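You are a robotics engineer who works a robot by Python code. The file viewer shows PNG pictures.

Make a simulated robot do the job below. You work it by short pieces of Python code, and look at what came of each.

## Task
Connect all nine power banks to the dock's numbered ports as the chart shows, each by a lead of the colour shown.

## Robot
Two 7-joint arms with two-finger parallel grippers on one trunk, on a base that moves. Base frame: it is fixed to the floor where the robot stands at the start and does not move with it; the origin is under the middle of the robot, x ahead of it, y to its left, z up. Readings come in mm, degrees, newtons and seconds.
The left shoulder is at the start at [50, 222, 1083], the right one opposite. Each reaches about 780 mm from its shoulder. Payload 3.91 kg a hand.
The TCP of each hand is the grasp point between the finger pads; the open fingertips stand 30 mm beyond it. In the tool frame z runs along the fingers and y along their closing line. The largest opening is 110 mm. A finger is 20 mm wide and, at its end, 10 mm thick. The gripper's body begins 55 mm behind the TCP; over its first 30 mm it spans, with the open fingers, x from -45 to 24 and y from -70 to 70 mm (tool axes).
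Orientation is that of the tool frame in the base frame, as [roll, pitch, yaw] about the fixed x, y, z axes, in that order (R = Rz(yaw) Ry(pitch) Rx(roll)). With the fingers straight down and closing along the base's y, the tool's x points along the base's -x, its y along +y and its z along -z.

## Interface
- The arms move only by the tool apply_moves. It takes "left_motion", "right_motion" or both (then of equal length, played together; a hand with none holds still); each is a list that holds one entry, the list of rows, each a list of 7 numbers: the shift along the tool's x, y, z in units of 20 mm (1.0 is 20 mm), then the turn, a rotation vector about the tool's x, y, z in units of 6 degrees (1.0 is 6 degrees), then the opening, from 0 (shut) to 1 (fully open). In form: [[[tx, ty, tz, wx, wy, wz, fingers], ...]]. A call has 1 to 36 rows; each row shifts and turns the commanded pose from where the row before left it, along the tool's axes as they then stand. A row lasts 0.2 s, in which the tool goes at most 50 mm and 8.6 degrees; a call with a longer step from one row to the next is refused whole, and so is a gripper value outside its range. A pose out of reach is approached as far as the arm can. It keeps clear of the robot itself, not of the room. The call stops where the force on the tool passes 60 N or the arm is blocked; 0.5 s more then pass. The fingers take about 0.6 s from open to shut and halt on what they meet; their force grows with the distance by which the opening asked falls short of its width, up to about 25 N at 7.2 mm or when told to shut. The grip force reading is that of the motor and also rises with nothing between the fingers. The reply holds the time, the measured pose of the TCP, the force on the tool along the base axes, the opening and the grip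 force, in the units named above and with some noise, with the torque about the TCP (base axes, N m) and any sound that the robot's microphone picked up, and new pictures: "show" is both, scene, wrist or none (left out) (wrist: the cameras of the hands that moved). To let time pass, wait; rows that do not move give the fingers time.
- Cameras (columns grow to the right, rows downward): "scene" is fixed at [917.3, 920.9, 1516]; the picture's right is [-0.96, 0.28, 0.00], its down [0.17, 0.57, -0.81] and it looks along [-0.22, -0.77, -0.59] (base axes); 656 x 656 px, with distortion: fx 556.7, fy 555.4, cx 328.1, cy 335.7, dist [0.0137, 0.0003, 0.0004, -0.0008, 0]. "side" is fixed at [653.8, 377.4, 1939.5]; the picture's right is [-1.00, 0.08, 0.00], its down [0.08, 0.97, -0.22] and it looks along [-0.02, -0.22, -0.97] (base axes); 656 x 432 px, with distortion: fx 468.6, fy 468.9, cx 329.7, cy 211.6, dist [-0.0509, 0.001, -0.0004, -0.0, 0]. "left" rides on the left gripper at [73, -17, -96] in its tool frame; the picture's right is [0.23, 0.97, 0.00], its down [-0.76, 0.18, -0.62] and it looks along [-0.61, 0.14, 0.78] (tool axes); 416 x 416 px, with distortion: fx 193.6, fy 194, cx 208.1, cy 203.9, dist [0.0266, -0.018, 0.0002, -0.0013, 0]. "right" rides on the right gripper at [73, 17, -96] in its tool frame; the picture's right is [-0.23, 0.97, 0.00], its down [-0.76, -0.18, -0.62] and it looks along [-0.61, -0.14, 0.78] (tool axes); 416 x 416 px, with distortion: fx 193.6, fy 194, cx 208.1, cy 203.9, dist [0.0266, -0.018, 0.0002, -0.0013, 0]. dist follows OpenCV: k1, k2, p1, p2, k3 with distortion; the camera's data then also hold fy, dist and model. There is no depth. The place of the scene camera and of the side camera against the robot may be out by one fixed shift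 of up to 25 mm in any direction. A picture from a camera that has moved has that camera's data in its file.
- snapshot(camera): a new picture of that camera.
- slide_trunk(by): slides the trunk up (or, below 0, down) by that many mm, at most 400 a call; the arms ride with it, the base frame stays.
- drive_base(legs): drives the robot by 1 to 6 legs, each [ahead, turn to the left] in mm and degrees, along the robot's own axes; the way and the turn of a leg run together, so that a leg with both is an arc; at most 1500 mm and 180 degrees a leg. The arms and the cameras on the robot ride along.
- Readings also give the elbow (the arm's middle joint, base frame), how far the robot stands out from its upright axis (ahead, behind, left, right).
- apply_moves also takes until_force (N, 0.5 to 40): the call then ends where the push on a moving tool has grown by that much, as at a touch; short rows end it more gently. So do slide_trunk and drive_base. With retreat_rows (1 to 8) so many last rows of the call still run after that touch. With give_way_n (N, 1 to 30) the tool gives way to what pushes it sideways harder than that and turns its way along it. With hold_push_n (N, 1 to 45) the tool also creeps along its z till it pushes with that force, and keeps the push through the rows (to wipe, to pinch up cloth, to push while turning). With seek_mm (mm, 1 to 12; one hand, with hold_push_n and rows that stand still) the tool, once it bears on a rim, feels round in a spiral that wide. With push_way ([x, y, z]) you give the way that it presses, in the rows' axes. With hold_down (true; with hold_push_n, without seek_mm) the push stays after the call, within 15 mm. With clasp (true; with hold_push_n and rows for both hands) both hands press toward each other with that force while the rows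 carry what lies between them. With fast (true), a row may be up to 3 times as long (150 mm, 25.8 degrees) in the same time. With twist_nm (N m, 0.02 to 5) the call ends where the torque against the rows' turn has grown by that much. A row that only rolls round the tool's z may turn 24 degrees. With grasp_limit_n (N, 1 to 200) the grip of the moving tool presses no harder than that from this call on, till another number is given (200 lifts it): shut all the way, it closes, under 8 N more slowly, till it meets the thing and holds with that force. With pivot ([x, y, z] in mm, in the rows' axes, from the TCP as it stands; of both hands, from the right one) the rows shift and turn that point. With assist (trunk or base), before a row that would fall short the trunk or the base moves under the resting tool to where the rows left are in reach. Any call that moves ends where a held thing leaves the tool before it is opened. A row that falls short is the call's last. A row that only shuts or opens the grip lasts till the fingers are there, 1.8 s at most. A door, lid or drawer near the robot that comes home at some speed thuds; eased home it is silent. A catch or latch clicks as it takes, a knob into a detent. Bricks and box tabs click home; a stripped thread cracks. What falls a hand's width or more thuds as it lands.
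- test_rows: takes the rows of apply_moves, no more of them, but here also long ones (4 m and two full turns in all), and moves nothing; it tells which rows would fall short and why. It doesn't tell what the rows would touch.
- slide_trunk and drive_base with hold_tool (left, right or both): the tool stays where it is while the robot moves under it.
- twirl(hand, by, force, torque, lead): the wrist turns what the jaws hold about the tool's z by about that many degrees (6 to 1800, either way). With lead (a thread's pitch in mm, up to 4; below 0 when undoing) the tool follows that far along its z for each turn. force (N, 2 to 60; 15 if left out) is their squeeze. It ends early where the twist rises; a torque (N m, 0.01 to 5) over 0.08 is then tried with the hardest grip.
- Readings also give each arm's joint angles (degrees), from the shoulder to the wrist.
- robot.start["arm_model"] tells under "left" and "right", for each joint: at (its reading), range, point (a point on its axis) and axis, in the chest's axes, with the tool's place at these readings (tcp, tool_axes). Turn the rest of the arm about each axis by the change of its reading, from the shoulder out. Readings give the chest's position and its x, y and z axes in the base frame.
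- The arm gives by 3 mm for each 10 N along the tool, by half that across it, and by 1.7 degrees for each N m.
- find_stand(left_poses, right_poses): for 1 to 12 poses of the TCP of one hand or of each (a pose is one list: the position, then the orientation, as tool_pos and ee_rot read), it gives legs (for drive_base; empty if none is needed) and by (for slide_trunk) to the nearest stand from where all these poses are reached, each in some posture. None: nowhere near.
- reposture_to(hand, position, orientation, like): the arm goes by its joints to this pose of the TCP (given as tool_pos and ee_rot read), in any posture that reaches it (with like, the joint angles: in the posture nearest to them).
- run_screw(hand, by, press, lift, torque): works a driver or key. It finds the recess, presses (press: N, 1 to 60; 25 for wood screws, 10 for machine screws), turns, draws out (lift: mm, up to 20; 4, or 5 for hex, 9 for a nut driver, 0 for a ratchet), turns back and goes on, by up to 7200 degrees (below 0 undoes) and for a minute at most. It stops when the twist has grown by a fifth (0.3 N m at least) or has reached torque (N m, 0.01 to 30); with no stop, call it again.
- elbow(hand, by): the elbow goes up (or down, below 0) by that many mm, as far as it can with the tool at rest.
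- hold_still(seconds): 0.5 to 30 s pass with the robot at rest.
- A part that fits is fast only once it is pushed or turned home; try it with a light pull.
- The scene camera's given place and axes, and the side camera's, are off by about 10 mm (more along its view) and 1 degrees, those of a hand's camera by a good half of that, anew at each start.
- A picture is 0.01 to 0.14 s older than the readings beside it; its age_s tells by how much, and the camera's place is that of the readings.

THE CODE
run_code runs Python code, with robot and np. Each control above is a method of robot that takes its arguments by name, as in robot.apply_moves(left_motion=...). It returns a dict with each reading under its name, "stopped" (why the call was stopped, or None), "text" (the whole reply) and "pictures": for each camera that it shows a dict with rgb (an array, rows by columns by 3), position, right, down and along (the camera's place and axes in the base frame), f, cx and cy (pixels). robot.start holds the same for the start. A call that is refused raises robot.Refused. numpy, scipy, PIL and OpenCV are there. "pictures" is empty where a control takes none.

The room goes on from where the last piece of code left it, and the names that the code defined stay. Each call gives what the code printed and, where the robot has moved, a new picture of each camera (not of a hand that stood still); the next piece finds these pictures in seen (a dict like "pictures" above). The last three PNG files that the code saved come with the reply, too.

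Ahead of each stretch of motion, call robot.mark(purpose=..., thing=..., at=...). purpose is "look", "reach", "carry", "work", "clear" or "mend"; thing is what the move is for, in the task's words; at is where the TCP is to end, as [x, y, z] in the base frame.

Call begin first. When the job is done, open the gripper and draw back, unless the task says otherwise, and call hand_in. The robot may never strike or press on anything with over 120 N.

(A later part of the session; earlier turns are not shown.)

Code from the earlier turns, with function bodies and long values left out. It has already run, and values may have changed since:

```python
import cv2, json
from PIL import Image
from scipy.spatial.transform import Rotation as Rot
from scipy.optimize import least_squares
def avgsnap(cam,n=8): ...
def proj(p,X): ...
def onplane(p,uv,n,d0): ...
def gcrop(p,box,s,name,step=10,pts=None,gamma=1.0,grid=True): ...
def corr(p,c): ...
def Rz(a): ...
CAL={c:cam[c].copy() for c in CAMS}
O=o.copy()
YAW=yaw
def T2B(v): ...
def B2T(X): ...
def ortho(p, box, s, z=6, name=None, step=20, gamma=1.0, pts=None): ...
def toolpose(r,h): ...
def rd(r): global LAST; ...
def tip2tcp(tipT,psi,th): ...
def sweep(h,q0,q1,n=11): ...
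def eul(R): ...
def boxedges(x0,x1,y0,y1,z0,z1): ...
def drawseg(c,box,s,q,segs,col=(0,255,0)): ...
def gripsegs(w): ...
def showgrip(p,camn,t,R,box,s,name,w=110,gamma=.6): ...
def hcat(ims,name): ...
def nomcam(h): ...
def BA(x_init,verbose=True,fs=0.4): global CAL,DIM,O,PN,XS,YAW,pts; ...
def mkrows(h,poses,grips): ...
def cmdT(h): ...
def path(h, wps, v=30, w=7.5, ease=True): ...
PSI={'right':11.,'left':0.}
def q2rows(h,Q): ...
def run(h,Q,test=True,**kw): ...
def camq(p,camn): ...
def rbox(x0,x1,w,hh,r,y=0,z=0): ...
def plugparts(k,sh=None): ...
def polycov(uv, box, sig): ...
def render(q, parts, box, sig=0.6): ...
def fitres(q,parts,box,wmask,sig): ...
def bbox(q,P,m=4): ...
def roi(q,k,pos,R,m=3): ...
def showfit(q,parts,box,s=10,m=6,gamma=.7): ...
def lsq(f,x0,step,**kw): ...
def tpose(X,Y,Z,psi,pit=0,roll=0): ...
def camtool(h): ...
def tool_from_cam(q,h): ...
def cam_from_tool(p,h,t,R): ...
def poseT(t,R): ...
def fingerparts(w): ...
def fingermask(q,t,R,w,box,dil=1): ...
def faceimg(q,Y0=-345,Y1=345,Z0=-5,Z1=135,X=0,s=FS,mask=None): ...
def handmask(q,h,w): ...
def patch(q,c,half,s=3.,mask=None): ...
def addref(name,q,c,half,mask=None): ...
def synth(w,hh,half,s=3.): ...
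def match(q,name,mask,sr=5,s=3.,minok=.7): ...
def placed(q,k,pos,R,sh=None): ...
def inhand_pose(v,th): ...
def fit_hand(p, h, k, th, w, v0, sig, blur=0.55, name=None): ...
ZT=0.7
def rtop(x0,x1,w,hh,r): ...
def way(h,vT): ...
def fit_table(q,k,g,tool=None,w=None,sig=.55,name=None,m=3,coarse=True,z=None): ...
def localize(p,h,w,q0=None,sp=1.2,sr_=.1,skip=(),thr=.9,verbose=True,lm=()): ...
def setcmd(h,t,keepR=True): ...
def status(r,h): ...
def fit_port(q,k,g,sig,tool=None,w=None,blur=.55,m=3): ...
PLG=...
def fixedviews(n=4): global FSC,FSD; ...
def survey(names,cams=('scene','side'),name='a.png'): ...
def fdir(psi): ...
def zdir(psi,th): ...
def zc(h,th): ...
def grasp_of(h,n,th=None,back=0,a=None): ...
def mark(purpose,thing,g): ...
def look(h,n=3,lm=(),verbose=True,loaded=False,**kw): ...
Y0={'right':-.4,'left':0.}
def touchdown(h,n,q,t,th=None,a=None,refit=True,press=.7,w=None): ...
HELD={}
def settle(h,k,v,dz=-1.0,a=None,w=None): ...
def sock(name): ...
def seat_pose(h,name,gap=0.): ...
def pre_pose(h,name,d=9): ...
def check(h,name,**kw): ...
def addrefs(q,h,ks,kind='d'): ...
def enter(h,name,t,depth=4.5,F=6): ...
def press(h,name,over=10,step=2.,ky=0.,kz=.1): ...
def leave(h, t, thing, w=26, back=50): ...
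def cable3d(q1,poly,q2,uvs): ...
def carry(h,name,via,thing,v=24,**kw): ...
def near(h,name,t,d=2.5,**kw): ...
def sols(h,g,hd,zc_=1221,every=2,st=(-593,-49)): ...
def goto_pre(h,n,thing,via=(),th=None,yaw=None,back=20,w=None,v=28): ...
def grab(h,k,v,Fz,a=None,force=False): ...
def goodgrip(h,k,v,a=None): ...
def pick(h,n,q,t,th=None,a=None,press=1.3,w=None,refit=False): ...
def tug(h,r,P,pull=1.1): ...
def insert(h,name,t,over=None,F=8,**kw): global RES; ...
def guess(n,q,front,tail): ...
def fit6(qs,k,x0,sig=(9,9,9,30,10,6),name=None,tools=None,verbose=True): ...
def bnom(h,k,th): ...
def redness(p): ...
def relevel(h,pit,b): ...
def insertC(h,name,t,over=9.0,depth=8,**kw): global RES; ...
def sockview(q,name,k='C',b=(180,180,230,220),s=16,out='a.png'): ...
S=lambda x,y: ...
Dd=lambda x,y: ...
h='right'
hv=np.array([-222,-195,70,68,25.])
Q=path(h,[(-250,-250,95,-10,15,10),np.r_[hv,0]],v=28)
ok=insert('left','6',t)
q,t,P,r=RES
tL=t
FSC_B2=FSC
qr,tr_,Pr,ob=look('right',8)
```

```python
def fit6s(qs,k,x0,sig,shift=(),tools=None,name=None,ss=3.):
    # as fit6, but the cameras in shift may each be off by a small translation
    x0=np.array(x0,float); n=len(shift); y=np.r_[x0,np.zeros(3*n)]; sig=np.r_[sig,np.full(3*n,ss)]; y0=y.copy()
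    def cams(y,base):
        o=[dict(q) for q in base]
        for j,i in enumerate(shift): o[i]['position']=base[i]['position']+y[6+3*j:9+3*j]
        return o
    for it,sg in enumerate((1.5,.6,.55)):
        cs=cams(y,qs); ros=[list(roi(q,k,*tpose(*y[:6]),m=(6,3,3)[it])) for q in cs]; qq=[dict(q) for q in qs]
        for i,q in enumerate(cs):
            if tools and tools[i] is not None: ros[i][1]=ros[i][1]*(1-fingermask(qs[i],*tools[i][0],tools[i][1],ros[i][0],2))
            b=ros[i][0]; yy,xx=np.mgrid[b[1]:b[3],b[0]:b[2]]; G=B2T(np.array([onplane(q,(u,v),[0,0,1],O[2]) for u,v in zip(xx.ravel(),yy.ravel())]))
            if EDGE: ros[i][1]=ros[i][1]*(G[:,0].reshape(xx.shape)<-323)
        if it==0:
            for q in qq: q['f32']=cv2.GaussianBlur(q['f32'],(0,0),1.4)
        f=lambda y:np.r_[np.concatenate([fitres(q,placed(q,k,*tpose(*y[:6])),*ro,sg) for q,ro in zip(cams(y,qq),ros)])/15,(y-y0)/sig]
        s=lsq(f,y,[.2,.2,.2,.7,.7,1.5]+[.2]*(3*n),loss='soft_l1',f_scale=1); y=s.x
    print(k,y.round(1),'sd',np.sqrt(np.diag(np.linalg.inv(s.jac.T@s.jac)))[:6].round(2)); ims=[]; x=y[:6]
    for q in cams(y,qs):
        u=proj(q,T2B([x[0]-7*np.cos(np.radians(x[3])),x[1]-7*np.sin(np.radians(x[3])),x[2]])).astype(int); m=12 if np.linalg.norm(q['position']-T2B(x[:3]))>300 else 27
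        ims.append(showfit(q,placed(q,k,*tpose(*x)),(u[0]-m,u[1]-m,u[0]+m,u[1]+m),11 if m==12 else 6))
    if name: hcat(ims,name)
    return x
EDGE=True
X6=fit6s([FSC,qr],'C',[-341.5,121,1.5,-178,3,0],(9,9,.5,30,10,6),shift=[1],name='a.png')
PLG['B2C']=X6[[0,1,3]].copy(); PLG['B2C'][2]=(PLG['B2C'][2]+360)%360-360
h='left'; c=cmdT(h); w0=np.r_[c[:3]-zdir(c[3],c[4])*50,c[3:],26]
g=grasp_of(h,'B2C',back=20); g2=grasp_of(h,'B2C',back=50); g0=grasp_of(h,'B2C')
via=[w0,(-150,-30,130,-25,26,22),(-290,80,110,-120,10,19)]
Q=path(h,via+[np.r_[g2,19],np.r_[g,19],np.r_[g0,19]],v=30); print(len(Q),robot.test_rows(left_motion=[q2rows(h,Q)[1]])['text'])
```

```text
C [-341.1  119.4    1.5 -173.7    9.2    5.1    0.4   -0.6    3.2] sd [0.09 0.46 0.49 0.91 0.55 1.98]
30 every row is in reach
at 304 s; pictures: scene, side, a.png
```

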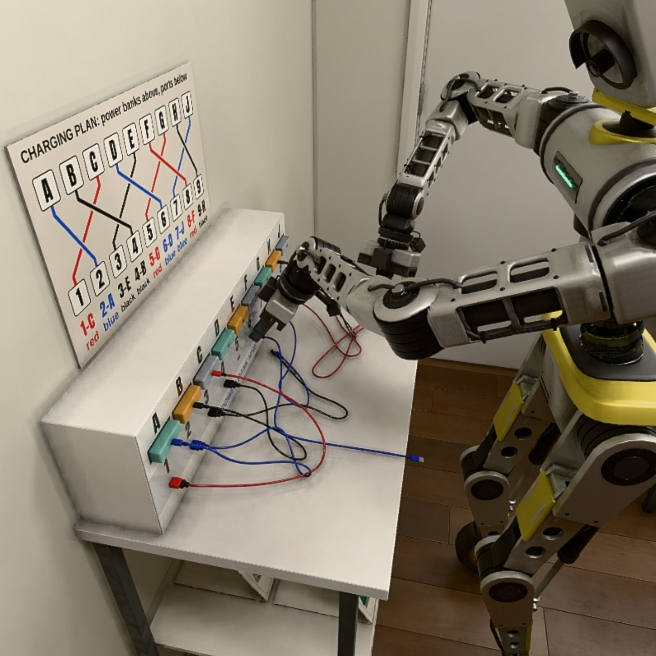

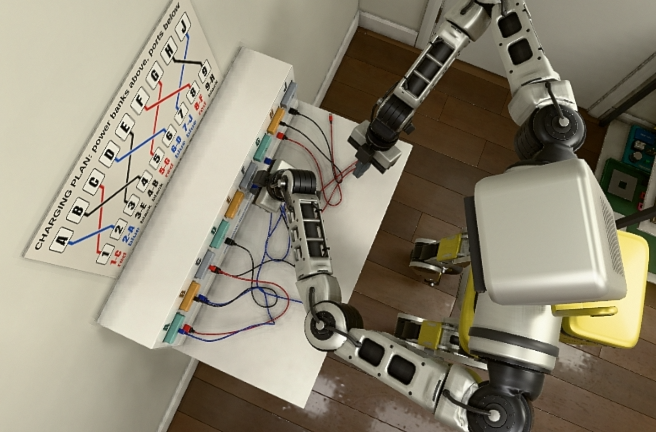

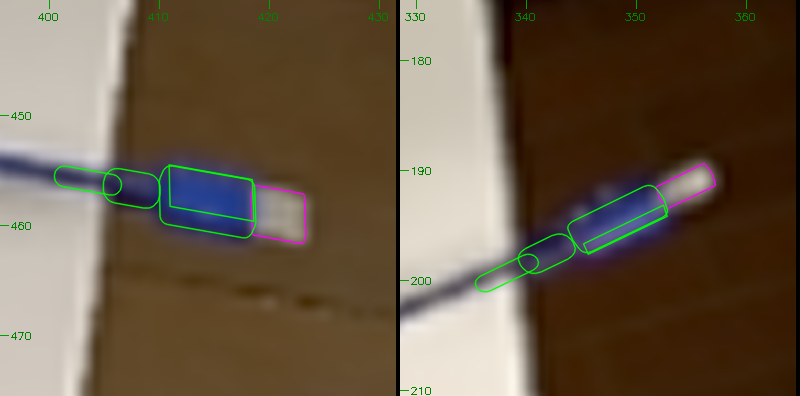

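```python
h='left'; w0=leave(h,tL,'blue lead at port 6',w=26,back=50)
r=goto_pre(h,'B2C','blue lead small plug',via=[w0,(-150,-25,132,-25,26,22),(-290,80,112,-120,6,19)],th=-3,v=30)
p=avgsnap(h,6); t1=tool_from_cam(corr(p,CAL[h]),h); t2=toolpose(LAST,h); print(poseT(*t1),poseT(*t2))
R=Rot.from_matrix([t1[1],t2[1]]).mean().as_matrix(); q0=cam_from_tool(p,h,(t1[0]+t2[0])/2,R)
Image.fromarray(showfit(q0,placed(q0,'C',*tpose(*X6)),(170,140,240,210),8)).save('a.png')
```

```text
t=305.9 left cmd [-12.44 -72.5   63.24   0.39  34.92] meas-cmd [1.9 0.3 1.1] [ 0.1 -0.2 -0.4] F [ 0.2  0.4 -0.2] w 26.1 gf 0.0 q [63, -7, -86, 56, 31, -64, 66] stop: None
t=312.0 left cmd [-329.42  120.66   20.75 -173.67   -3.  ] meas-cmd [0.4 1.  0.2] [ 0.  -0.1  0.1] F [ 0.1 -0.2 -1.3] w 18.7 gf 0.0 q [70, 42, -111, 125, 53, -72, -90] stop: None
[-329.86  122.26   22.77 -173.63   -2.91   -0.06] [-328.93  121.69   20.97 -173.56   -3.1    -0.  ]
at 312 s; pictures: scene, left, side, a.png
```

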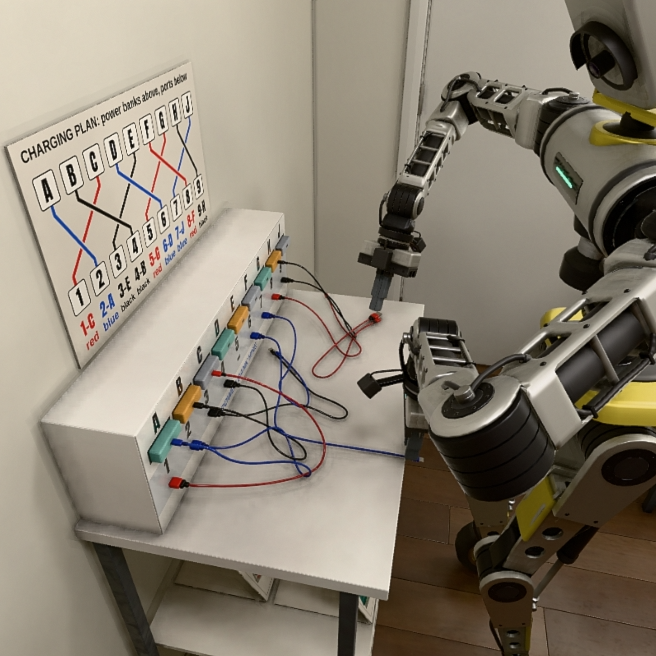

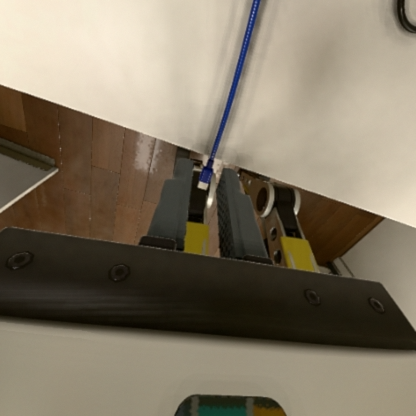

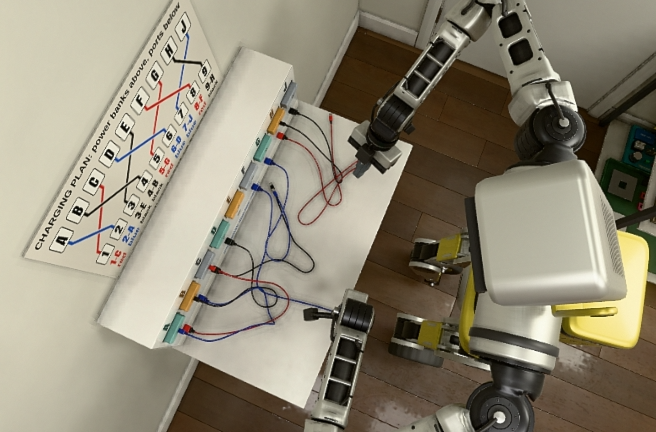

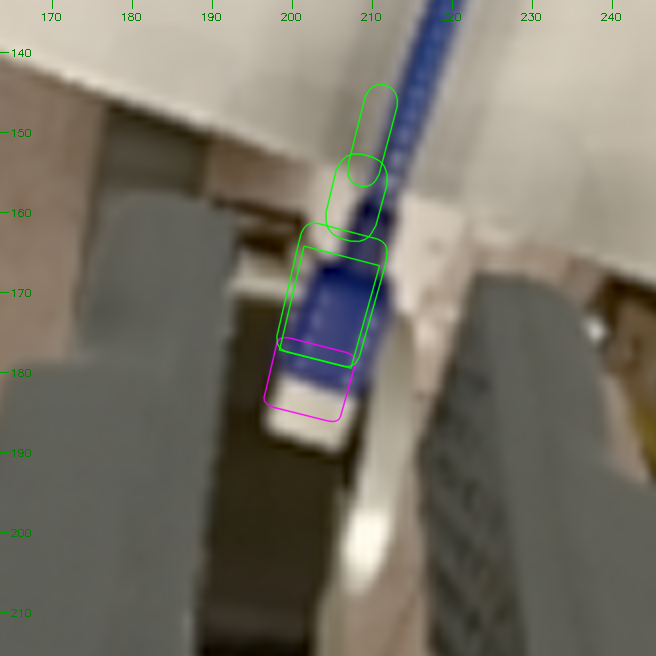

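```python
h='left'; w=LAST[h+'_grip_width']
q1=dict(q0); q1['position']=q0['position']+Rz(YAW)@[3.3,-1.2,-1.0]
t=tool_from_cam(q1,h)
def fitfg(q,k,x,tl,w):
    # fit only a shift of the camera, on the plug's own pixels and a thin rim
    box,mk=roi(q,k,*tpose(*x),m=1); mk=mk*(1-fingermask(q,*tl,w,box,2))
    def f(d):
        qq=dict(q); qq['position']=q['position']+d[0]*q['right']+d[1]*q['down']; return fitres(qq,placed(qq,k,*tpose(x[0],x[1],x[2],x[3]+d[2],x[4],x[5])),box,mk,.55)
    s=lsq(f,[0,0,0],[.15,.15,.5],loss='soft_l1',f_scale=15); qq=dict(q); qq['position']=q['position']+s.x[0]*q['right']+s.x[1]*q['down']; return qq,s.x
q2,d=fitfg(q1,'C',X6,t,w); print(d); X6b=X6.copy(); X6b[3]+=d[2]
q2,d=fitfg(q2,'C',X6b,t,w); X6b[3]+=d[2]; print(d,X6b); t=tool_from_cam(q2,h); print(poseT(*t))
im=showfit(q2,placed(q2,'C',*tpose(*X6b)),(185,145,225,195),10)
# the table's edge and the lead in this view
for px in [(180,148.7),(200,154.3),(225,161.5),(245,167.3)]: print('edge',B2T(onplane(q2,px,[0,0,1],O[2]+ZT)).round(1))
for px in [(219.5,133),(216,143),(213,152)]: print('lead',B2T(onplane(q2,px,[0,0,1],O[2]+3)).round(1))
qr2=corr(avgsnap('right',8),CAL['right']); hcat([im,gcrop(qr2,(320,180,370,225),13,None,gamma=.6,step=5)],'a.png')
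X6c=fit6s([FSC_B2,qr],'C',[-341.1,119.4,0.3,X6b[3],8,3],(9,9,.3,.3,10,6),shift=[1])
```

```text
[-2.09  0.28  7.78]
[ 0.47  0.2  -0.67] [-341.1   119.37    1.5  -166.56    9.18    5.06]
[-327.02  122.17   21.12 -173.6    -3.     -0.03]
edge [-322.   143.6    0.7]
edge [-321.   128.2    0.7]
edge [-320.   108.     0.7]
edge [-319.1   91.1    0.7]
lead [-300.9  120.5    3. ]
lead [-308.3  120.2    3. ]
lead [-315.3  119.9    3. ]
C [-341.1  118.3    0.3 -169.9    9.     3.1   -0.2   -2.3    2.2] sd [0.1  0.3  0.3  0.98 0.62 1.95]
at 312 s; pictures: a.png
```

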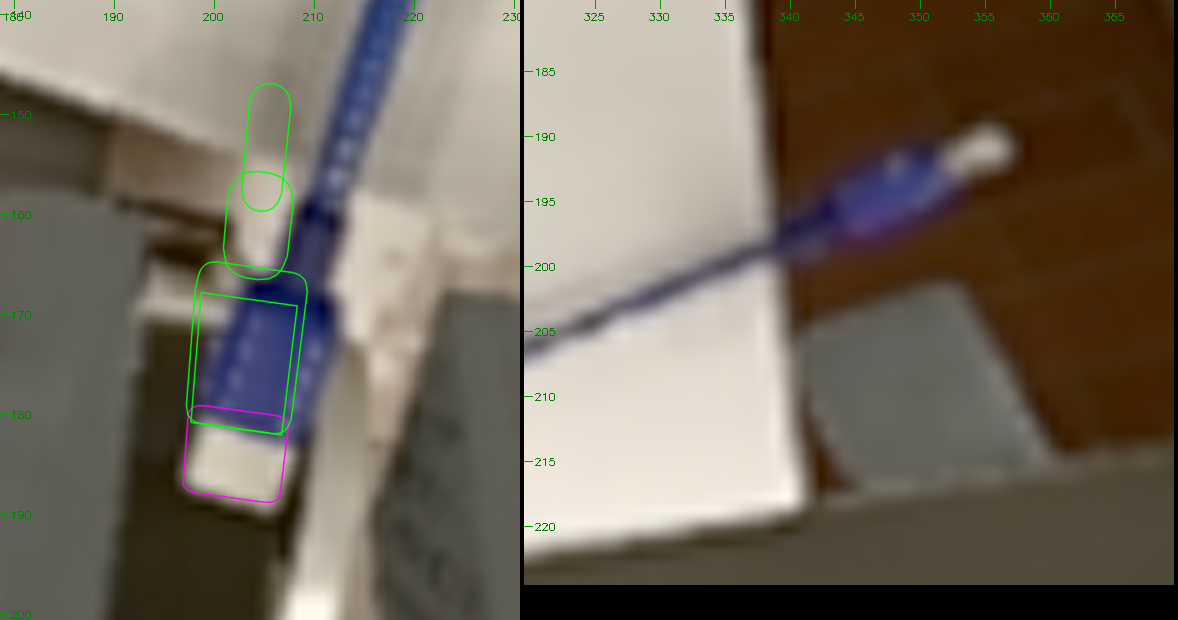

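```python
X6=np.array([-341.2,119.0,-0.1,-177.,7,3])
def matchpts(q,x,pts):
    def f(d):
        qq=dict(q); qq['position']=q['position']+Rz(YAW)@[d[0],d[1],0]; pos,R=tpose(x[0],x[1],x[2],x[3]+d[2],x[4],x[5])
        return np.concatenate([proj(qq,pos+R@np.array(a))-np.array(u) for a,u in pts])
    s=least_squares(f,[0,0,0]); qq=dict(q); qq['position']=q['position']+Rz(YAW)@[s.x[0],s.x[1],0]; print(s.x.round(2),s.fun.round(2)); return qq,s.x[2]
q3,dy=matchpts(q1,X6,[((7.5,0,1.25),(201.5,188.8)),((0,0,2.2),(203.4,181.4)),((-13.8,0,2.2),(207.6,168.6)),((-22,0,0),(210.8,158.5))]); X6[3]+=dy
t=tool_from_cam(q3,h); print(poseT(*t),X6)
im=showfit(q3,placed(q3,'C',*tpose(*X6))+[('e',T2B(np.array([[-320,100,ZT],[-320,140,ZT],[-320.01,140,ZT]])))],(185,145,225,195),12); Image.fromarray(im).save('a.png')
```

```text
[-0.22  2.39  1.35] [-0.2  -0.09 -0.01  1.02  0.18 -0.17  0.02 -0.63]
[-326.32  123.16   20.87 -173.6    -3.     -0.03] [-341.2   119.     -0.1  -175.65    7.      3.  ]
at 312 s; pictures: a.png
```

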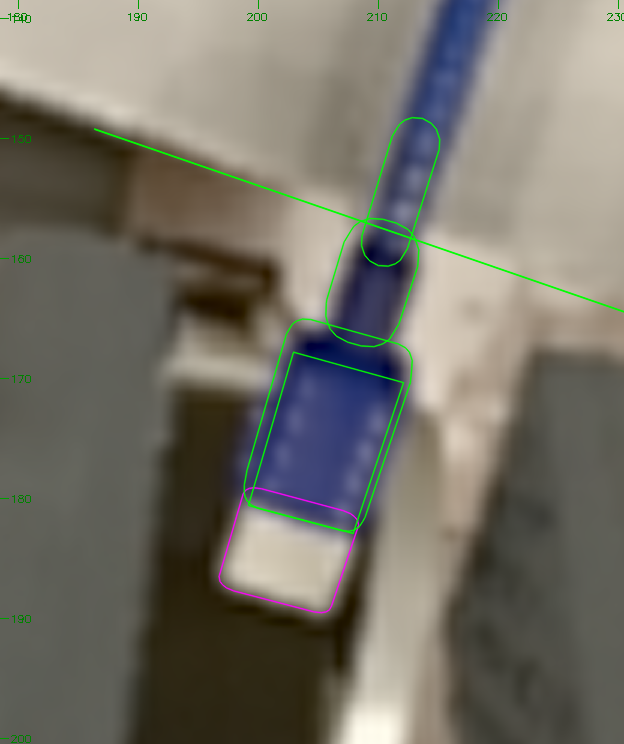

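```python
h='left'; setcmd(h,t,keepR=False); yaw=-175.7
g=np.r_[X6[:2]-fdir(yaw)[:2]*14.3-Y0[h]*fdir(yaw+90)[:2],0.83,yaw,-3]; c=cmdT(h)
Q=[np.r_[g+(c-g)*np.array([.4,.4,.55,.4,.4]),19],np.r_[g+[0,0,5,0,0],19],np.r_[g+[0,0,1.5,0,0],19],np.r_[g+[0,0,.2,0,0],19]]+[np.r_[g-[0,0,.9,0,0],19]]*3
r=run(h,Q); p=avgsnap(h,4); qh=camtool(h); qh['rgb']=p['rgb']; qh['f32']=p['f32']
v=np.array([14.3,.5,-1.0,7.5,0]); im=showfit(qh,placed(qh,'C',*inhand_pose(v,-3)),(185,160,225,205),11)
qr2=avgsnap('right',8); hcat([im,gcrop(qr2,(320,175,370,220),13,None,gamma=.6,step=5)],'a.png')
```

```text
t=313.5 left cmd [-326.98  120.57   -0.07 -175.7    -3.  ] meas-cmd [-1.8 -1.4  2. ] [ 0.  -0.2 -0.2] F [-0.1  0.3  2.9] w 18.7 gf 0.1 q [68, 41, -112, 122, 51, -70, -91] stop: None
at 314 s; pictures: scene, left, side, a.png
```

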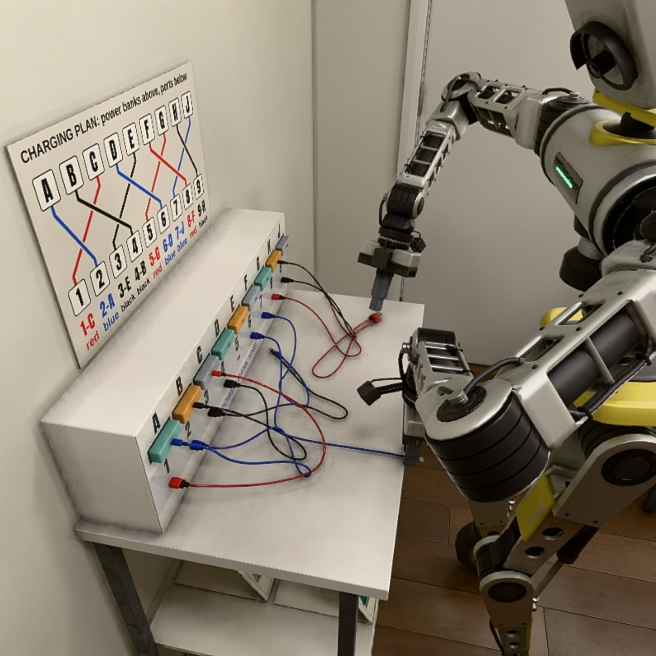

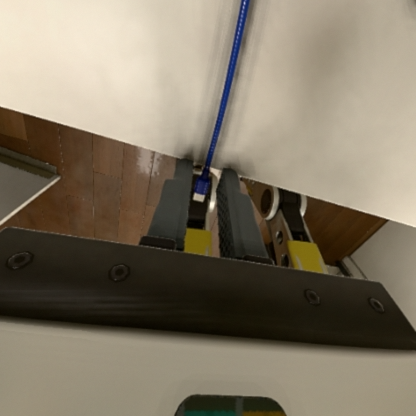

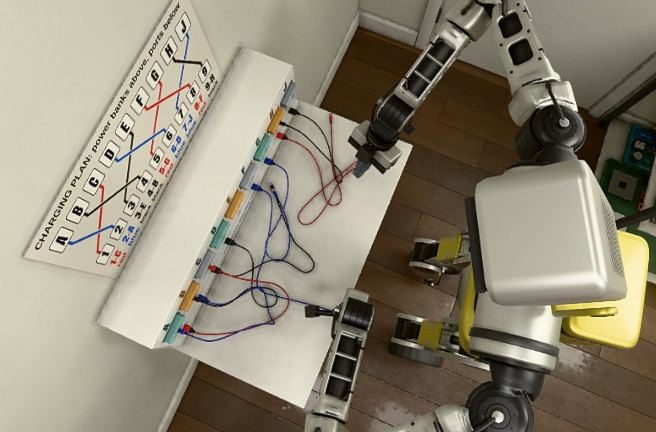

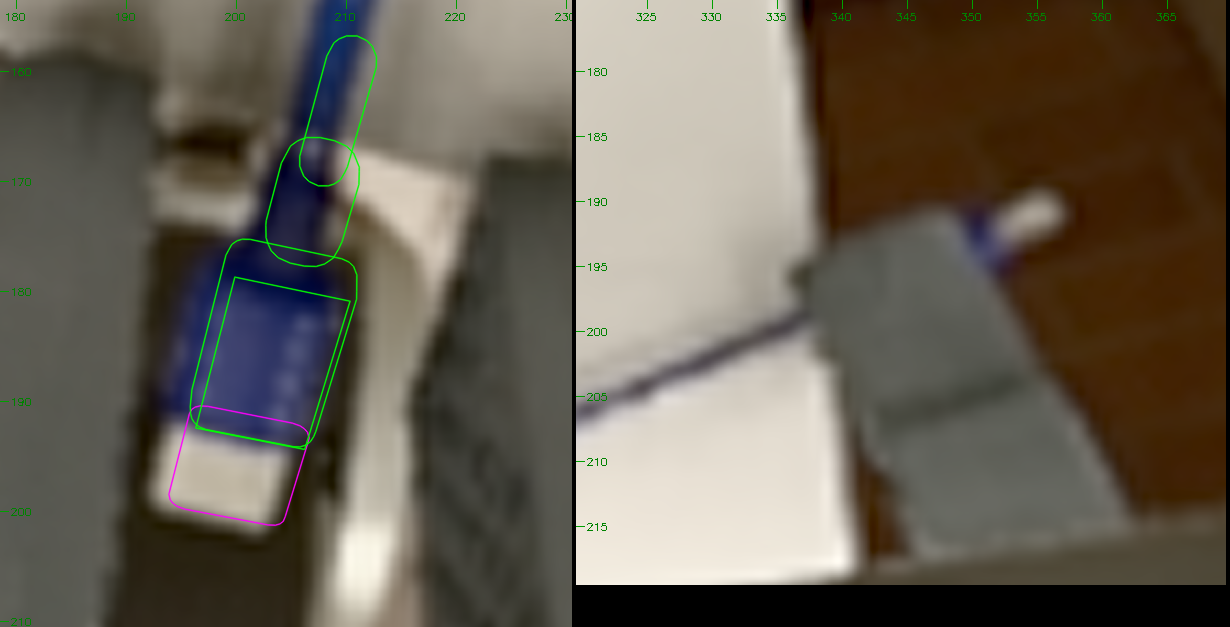

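```python
h='left'; c=cmdT(h); c[3]=PSI[h]; g=np.r_[c[:3]+[0,0,.3]+fdir(c[3]+90)*(-.8),c[3:]]
r=run(h,[np.r_[g,12.6],np.r_[g,0],np.r_[g,0],np.r_[g,0]]); p=avgsnap(h,5); qh=camtool(h); qh['rgb']=p['rgb']; qh['f32']=p['f32']
v=np.array([14.9,.3,-1.05,7.5,0]); im=showfit(qh,placed(qh,'C',*inhand_pose(v,-3)),(185,160,225,205),11)
qr2=avgsnap('right',8); hcat([im,gcrop(qr2,(320,175,370,220),13,None,gamma=.6,step=5)],'a.png')
```

```text
t=314.9 left cmd [-327.04  121.37    0.23 -175.7    -3.  ] meas-cmd [-1.9 -2.1  1.6] [-0.3 -0.5 -0.3] F [ 0.1 -1.8  3.1] w 8.7 gf 25.4 q [68, 41, -112, 123, 51, -70, -92] stop: None
at 315 s; pictures: scene, left, side, a.png
```

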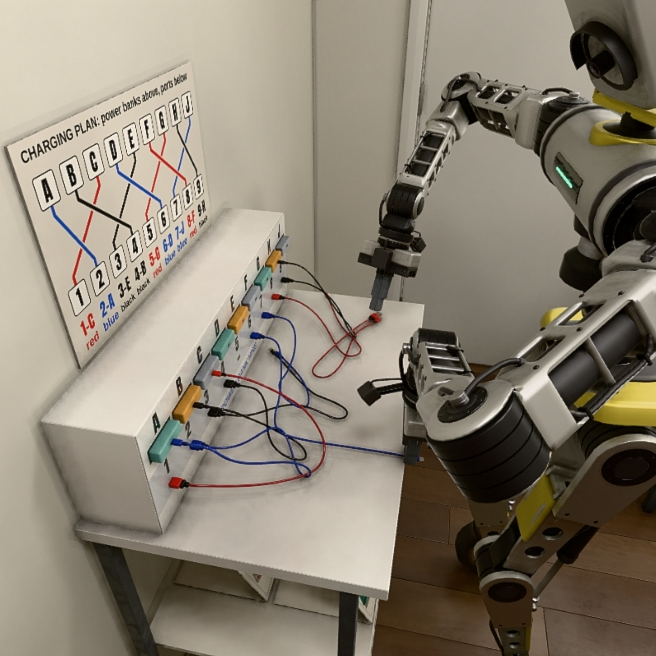

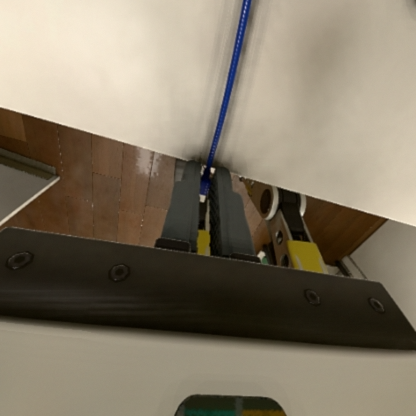

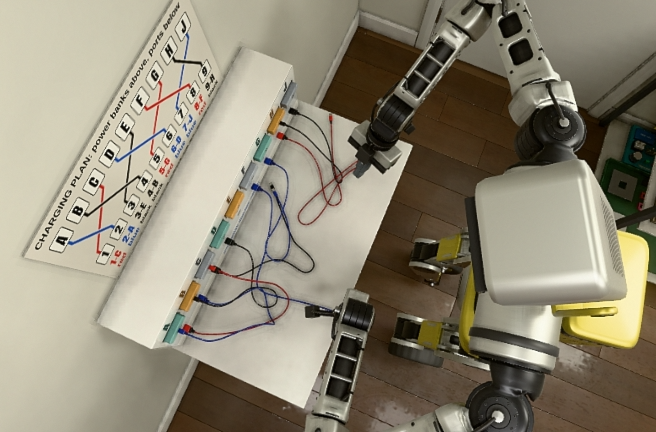

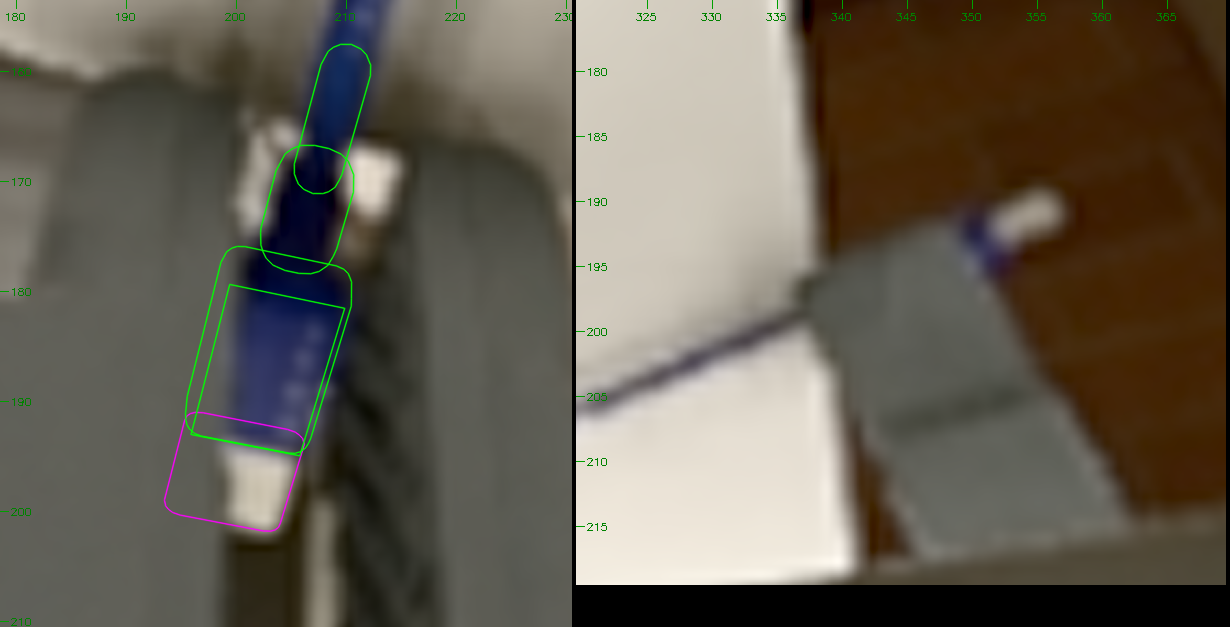

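```python
HELD['left']=dict(k='C',v=np.array([15.0,.3,.92,0,0]),th=4.5,pic=p)
r=carry('left','D',[(-320,108,16,-167,-2),(-290,35,42,-125,1),(-215,15,102,-70,4),(-120,55,145,-18,4.5),(-72,70,145,-3,4.5)],'blue lead small plug to power bank D')
q,t,P,ob=check('left','D'); sockview(q,'D',out='b.png')
```

```text
t=320.6 left cmd [-47.5   71.5  144.08  -0.     4.5 ] meas-cmd [-2.5 -3.3  0.7] [ 0.3 -0.3 -0. ] F [ 0.1  0.1 -0.1] w 8.6 gf 25.1 q [72, 9, -70, 62, 63, -93, 40] stop: None
 loc d3(0.98 -0.1 -0.0) d5(0.99 0.0 -0.1) t3(0.93 -0.0 0.0) t4(0.96 0.0 -0.1) t5(0.94 0.1 -0.0) p5(0.98 0.0 0.2) b5(0.99 0.0 0.1) d6(0.95 -0.1 -0.2) d2(0.98 0.0 -0.0) | shift [ 0.33  0.39 -0.14] [ 0.11 -0.02 -0.02]
  tool [-49.7   67.63 145.79  -0.14   4.65   0.23] cmd [-47.5   71.5  144.08  -0.     4.5 ]
  held was [15.    0.3   0.92  0.    0.  ] now [14.92  0.1   0.92  0.    0.01] [14.93  0.09  0.77  1.95  0.12]
  off [-2.2  -3.87  1.71 -0.14  0.15]
at 321 s; pictures: scene, left, side, a.png, b.png
```

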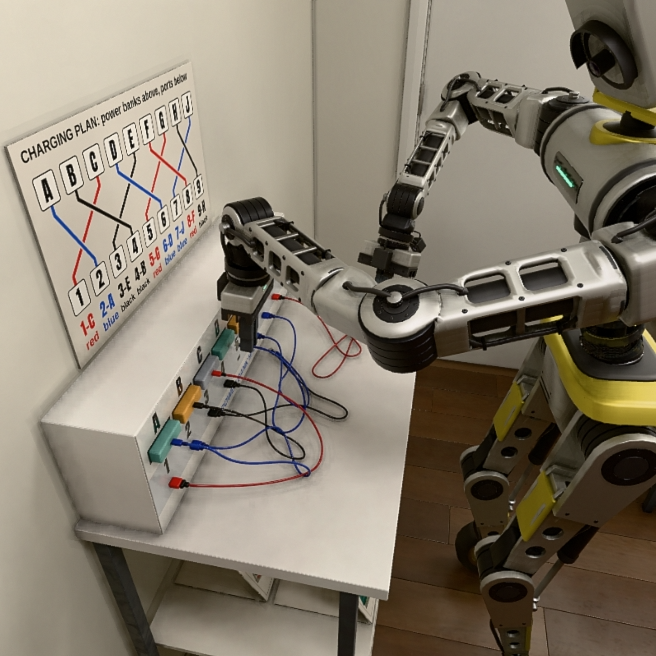

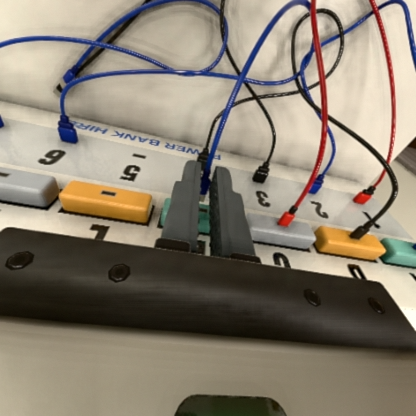

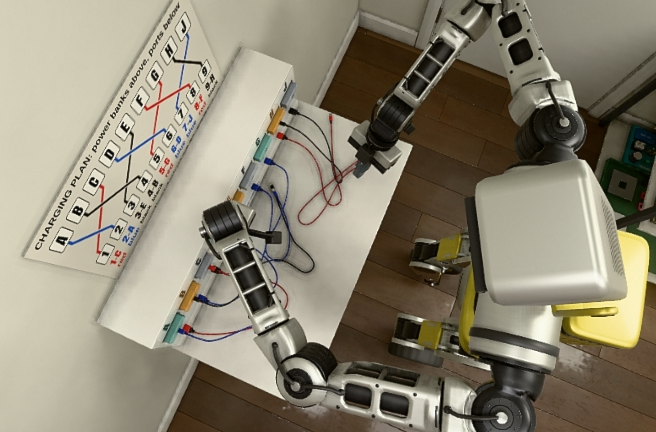

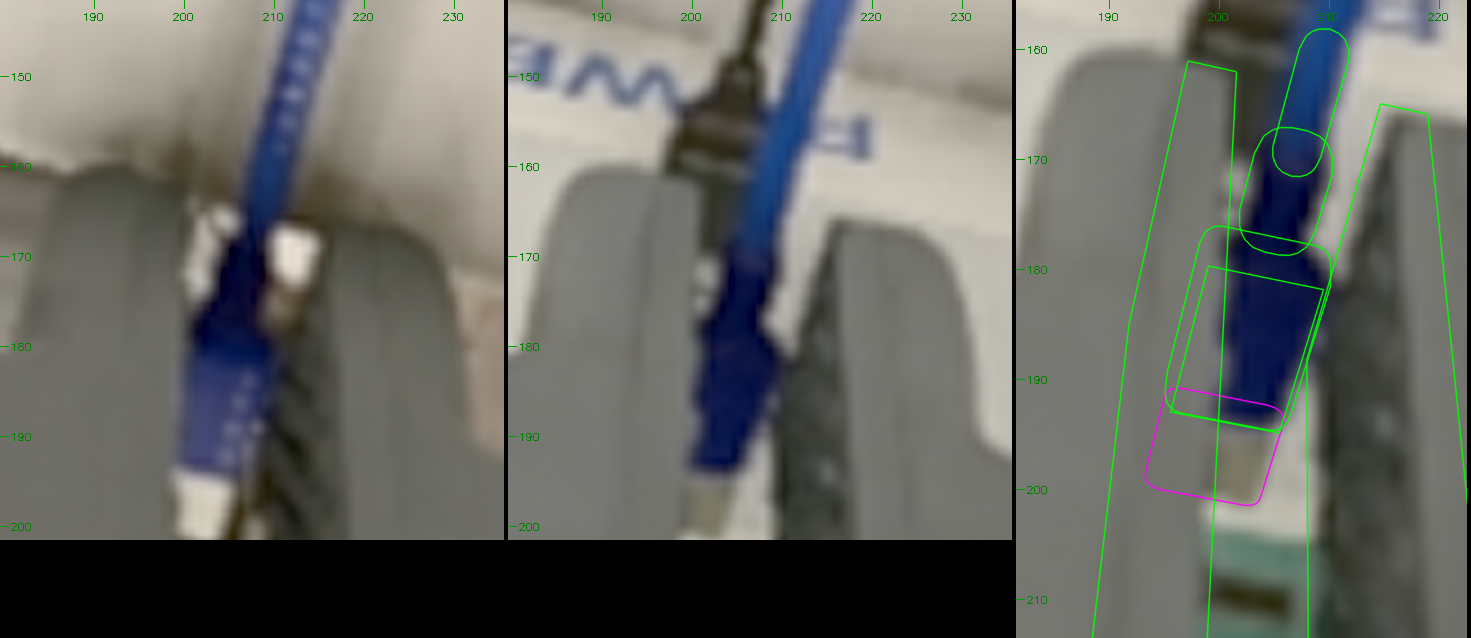

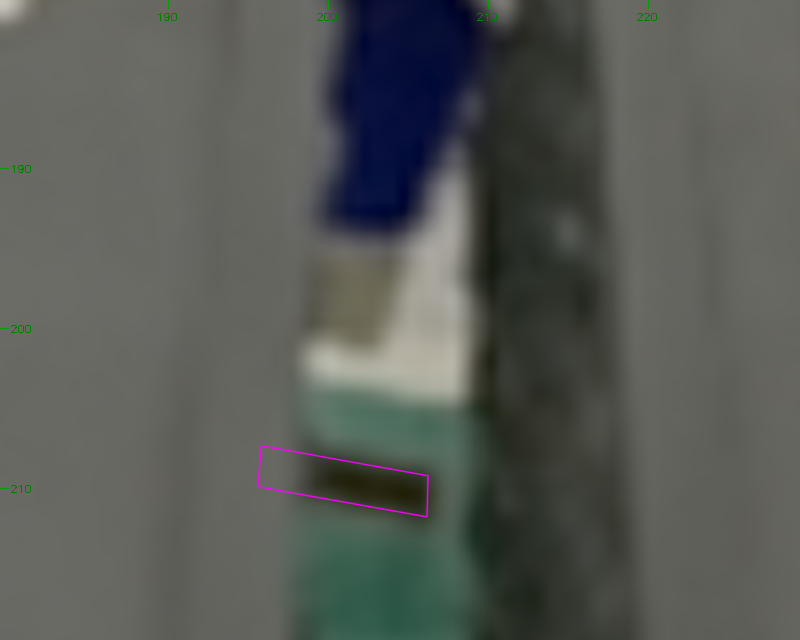

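```python
HELD['left']['v']=np.array([14.9,.3,1.1,0,0]); HELD['left']['th']=6.5
h='left'; setcmd(h,t); c=cmdT(h); g=pre_pose(h,'D',6); g[3:]+=c[3:]-poseT(*t)[3:5]; mark('carry','plug to socket D',g)
r=run(h,[np.r_[(c+g)/2,0],np.r_[g,0],np.r_[g,0]],show='none'); q,t,P,ob=look(h,3,verbose=False)
ok=insertC('left','D',t); q,t,P,r=RES; print(ok); tL=t
fixedviews(6); ortho(FSD,(-340,20,-360,360),2,z=4,name='o.png',step=40,gamma=.8)
```

```text
t=321.4 left cmd [-44.4   71.5  143.9    0.14   6.35] meas-cmd [-1.4  0.2 -1.2] [ 0.3 -0.3 -0.2] F [ 0.3 -1.   0. ] w 8.6 gf 24.8 q [72, 10, -70, 62, 62, -91, 40] stop: None
t=322.4 left cmd [-40.9   71.5  143.9    0.27   6.31] meas-cmd [0.1 2.2 0.9] [ 0.5 -0.2 -0.4] F [ 0.6 -0.7 -0.3] w 8.6 gf 24.8 q [72, 9, -70, 61, 62, -91, 39] stop: None
 loc d3(0.98 -0.1 -0.1) d5(0.99 -0.1 -0.1) t3(0.92 -0.0 -0.0) t4(0.96 -0.0 -0.0) t5(0.94 0.1 -0.1) p5(0.98 0.0 0.1) b5(0.99 0.1 0.1) d6(0.95 -0.2 -0.1) d2(0.98 0.1 0.0) | shift [ 0.09 -0.55  0.27] [ 0.07 -0.1  -0.06]
  tool [-41.16  72.09 144.84  -0.19   6.48   0.31] cmd [-40.9   71.5  143.9    0.27   6.31]
  off [-0.26  0.59  0.94 -0.19 -0.02]
t=324.9 left cmd [-36.19  72.84 145.52  -0.03   6.4 ] meas-cmd [0. 0. 0.] [0. 0. 0.] F [-0.5  0.9  1.4] w 8.6 gf 24.9 q [73, 8, -70, 58, 62, -91, 38] stop: stopped in row 9 (left hand): the force on the tool changed by as much as was asked; the commanded pose now lies on the row's line, as far along as the tool got
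  > stopped in row 9 (left hand): the force on the tool changed by as much as was asked; the commanded pose now lies on the row's line, as far along as the tool got
  depth 3.5 tool [-34.94  71.58 144.99  -0.03   6.35   0.23]
t=327.0 left cmd [-21.9   72.84 145.52  -0.03   6.4 ] meas-cmd [-7.9 -0.8 -1.8] [ 0.1  2.  -0. ] F [-25.5   2.9   4.2] w 8.6 gf 24.8 q [74, 5, -69, 51, 63, -91, 34] stop: None
  > heard: snap
  gap -0.08 tool [-30.82  71.49 144.25  -0.01   4.43  -0.01]
t=328.3 left cmd [-36.09  72.84 145.12  -0.03   6.4 ] meas-cmd [ 4.   0.2 -2.2] [-0.2 -0.2  0.1] F [ 4.8  0.1 -1. ] w 8.3 gf 25.2 q [72, 8, -69, 58, 61, -90, 37] stop: None
  moved under pull -0.25 [-31.07  71.57 143.5    0.07   6.67  -0.2 ]
True
at 328 s; pictures: scene, left, side, a.png, o.png
```

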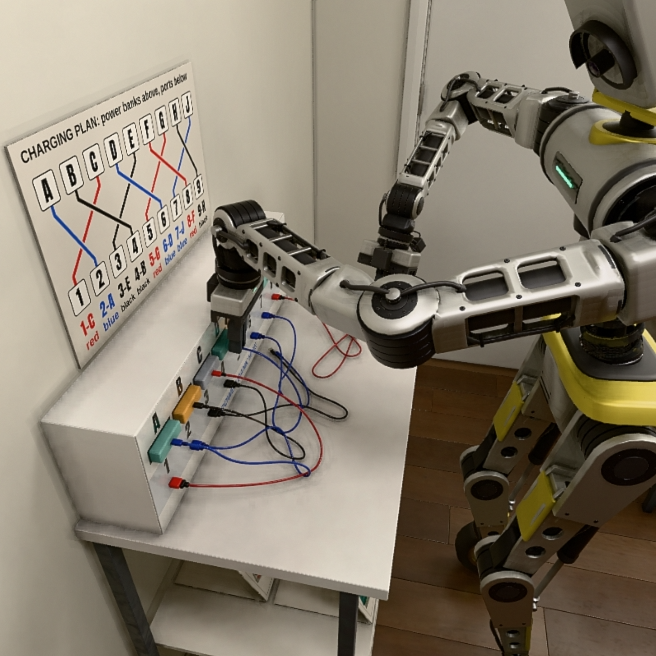

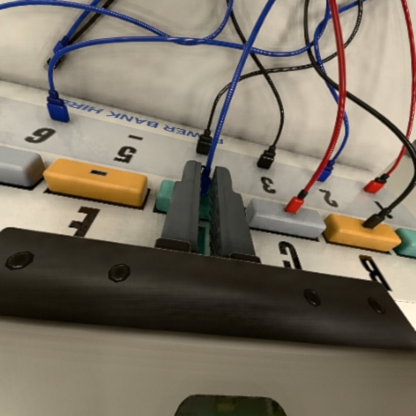

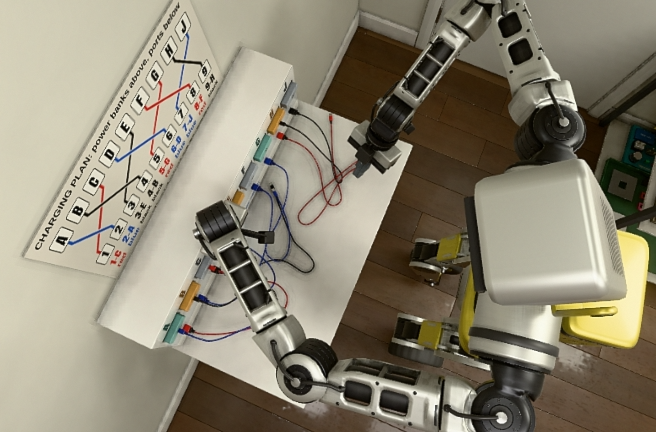

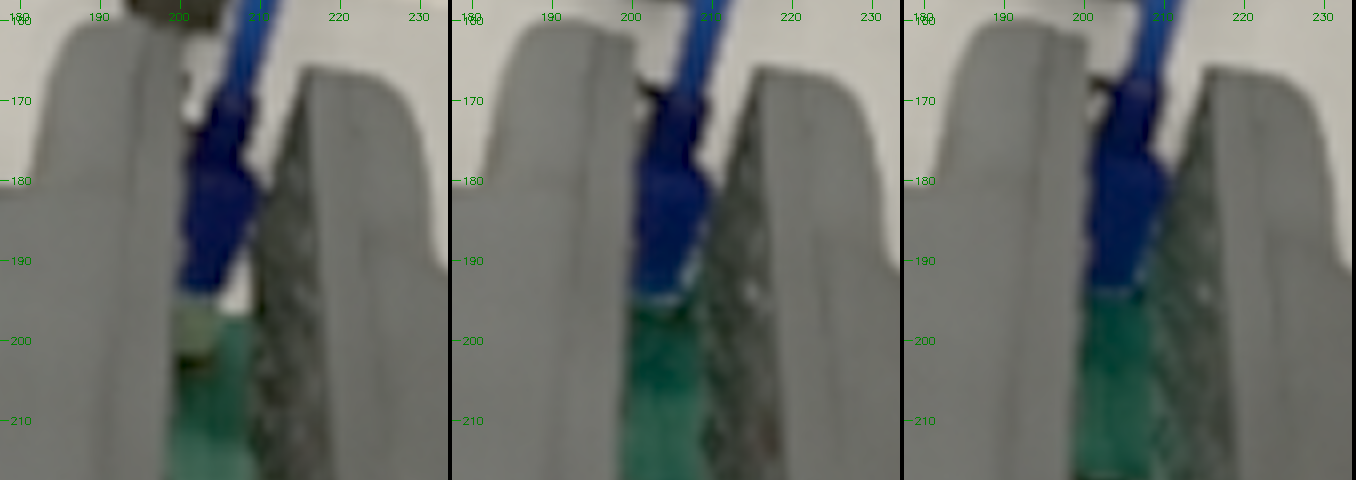

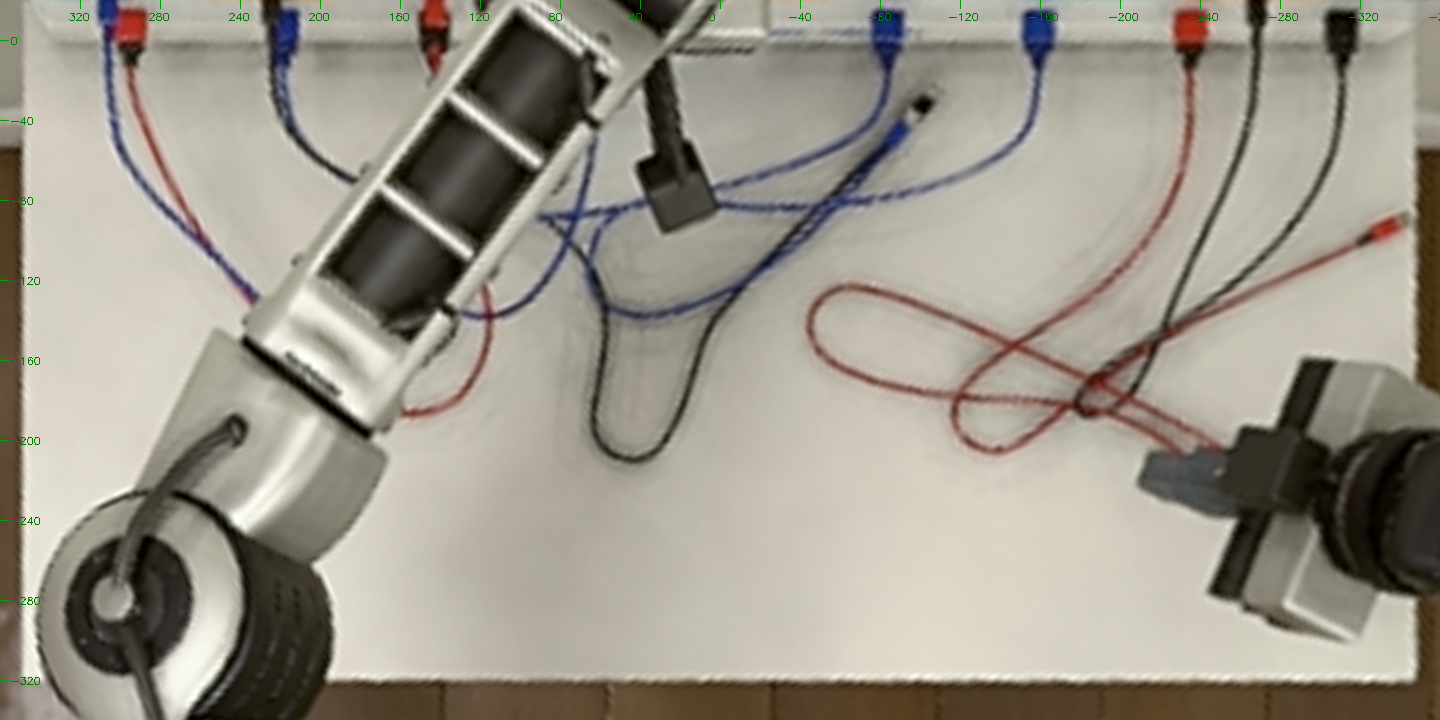

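```python
h='right'; setcmd(h,tr_); gpin=np.array([-208,-131,zc(h,25)+3.4,72,25.]); mark('reach','red lead of port 8, to hold it down',gpin)
r=run(h,np.vstack([path(h,[np.r_[gpin+[-2,-8,22,0,0],0]],v=25)]*1))
h='left'; w0=leave(h,tL,'blue lead at power bank D',w=19,back=35)
gl=np.array([-169,-68,zc(h,15),-113,15.]); mark('reach','last red lead, at its bend',gl)
Q=path(h,[w0,(-135,0,160,-55,10,16),(-163,-55,70,-108,15,14),np.r_[gl+[2,5,20,0,0],14]],v=28); r=run(h,np.vstack([Q,Q[-1]]))
q,t,P,ob=look('left',3); qr,tr_,Pr,ob=look('right',3)
foot=lambda g,bs:[T2B(np.r_[(g[:3]+fdir(g[3])*a*np.cos(np.radians(g[4]))+fdir(g[3]+90)*b)[:2],2.5]) for a in(-10,10) for b in bs]
hcat([gcrop(q,(110,80,300,230),4,None,gamma=.7,pts=[proj(q,X) for X in foot(gl,(-17,-7,7,17))]),gcrop(qr,(110,40,300,190),4,None,gamma=.7,pts=[proj(qr,X) for X in foot(gpin,(-10,10))])],'a.png')
```

```text
t=329.8 right cmd [-210.   -139.     30.93   72.     25.  ] meas-cmd [-1.5  1.6  2. ] [-0.1 -0.3 -0.1] F [-0.2 -0.   0.6] w 0.1 gf 19.8 q [80, 53, -120, 118, 57, -36, 14] stop: None
t=330.7 left cmd [-36.09  72.84 145.12  -0.03   6.4 ] meas-cmd [ 4.   0.3 -2.3] [-0.1 -0.4  0.1] F [-0.1 -0.  -0.2] w 19.5 gf 0.0 q [72, 8, -69, 57, 61, -90, 37] stop: None
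t=335.0 left cmd [-167.    -63.     23.89 -113.     15.  ] meas-cmd [ 3.1 -0.8 -2.1] [-0.  -0.1  0.2] F [ 0.8 -0.4  0.8] w 14.5 gf 0.1 q [60, 4, -82, 68, 73, -76, -60] stop: None
no features
  tool [-164.03  -64.67   22.98 -112.82   15.01    0.13] cmd [-167.    -63.     23.89 -113.     15.  ]
no features
  tool [-211.69 -137.83   32.26   71.85   25.03   -0.33] cmd [-210.   -139.     30.93   72.     25.  ]
at 335 s; pictures: scene, right, left, side, a.png
```

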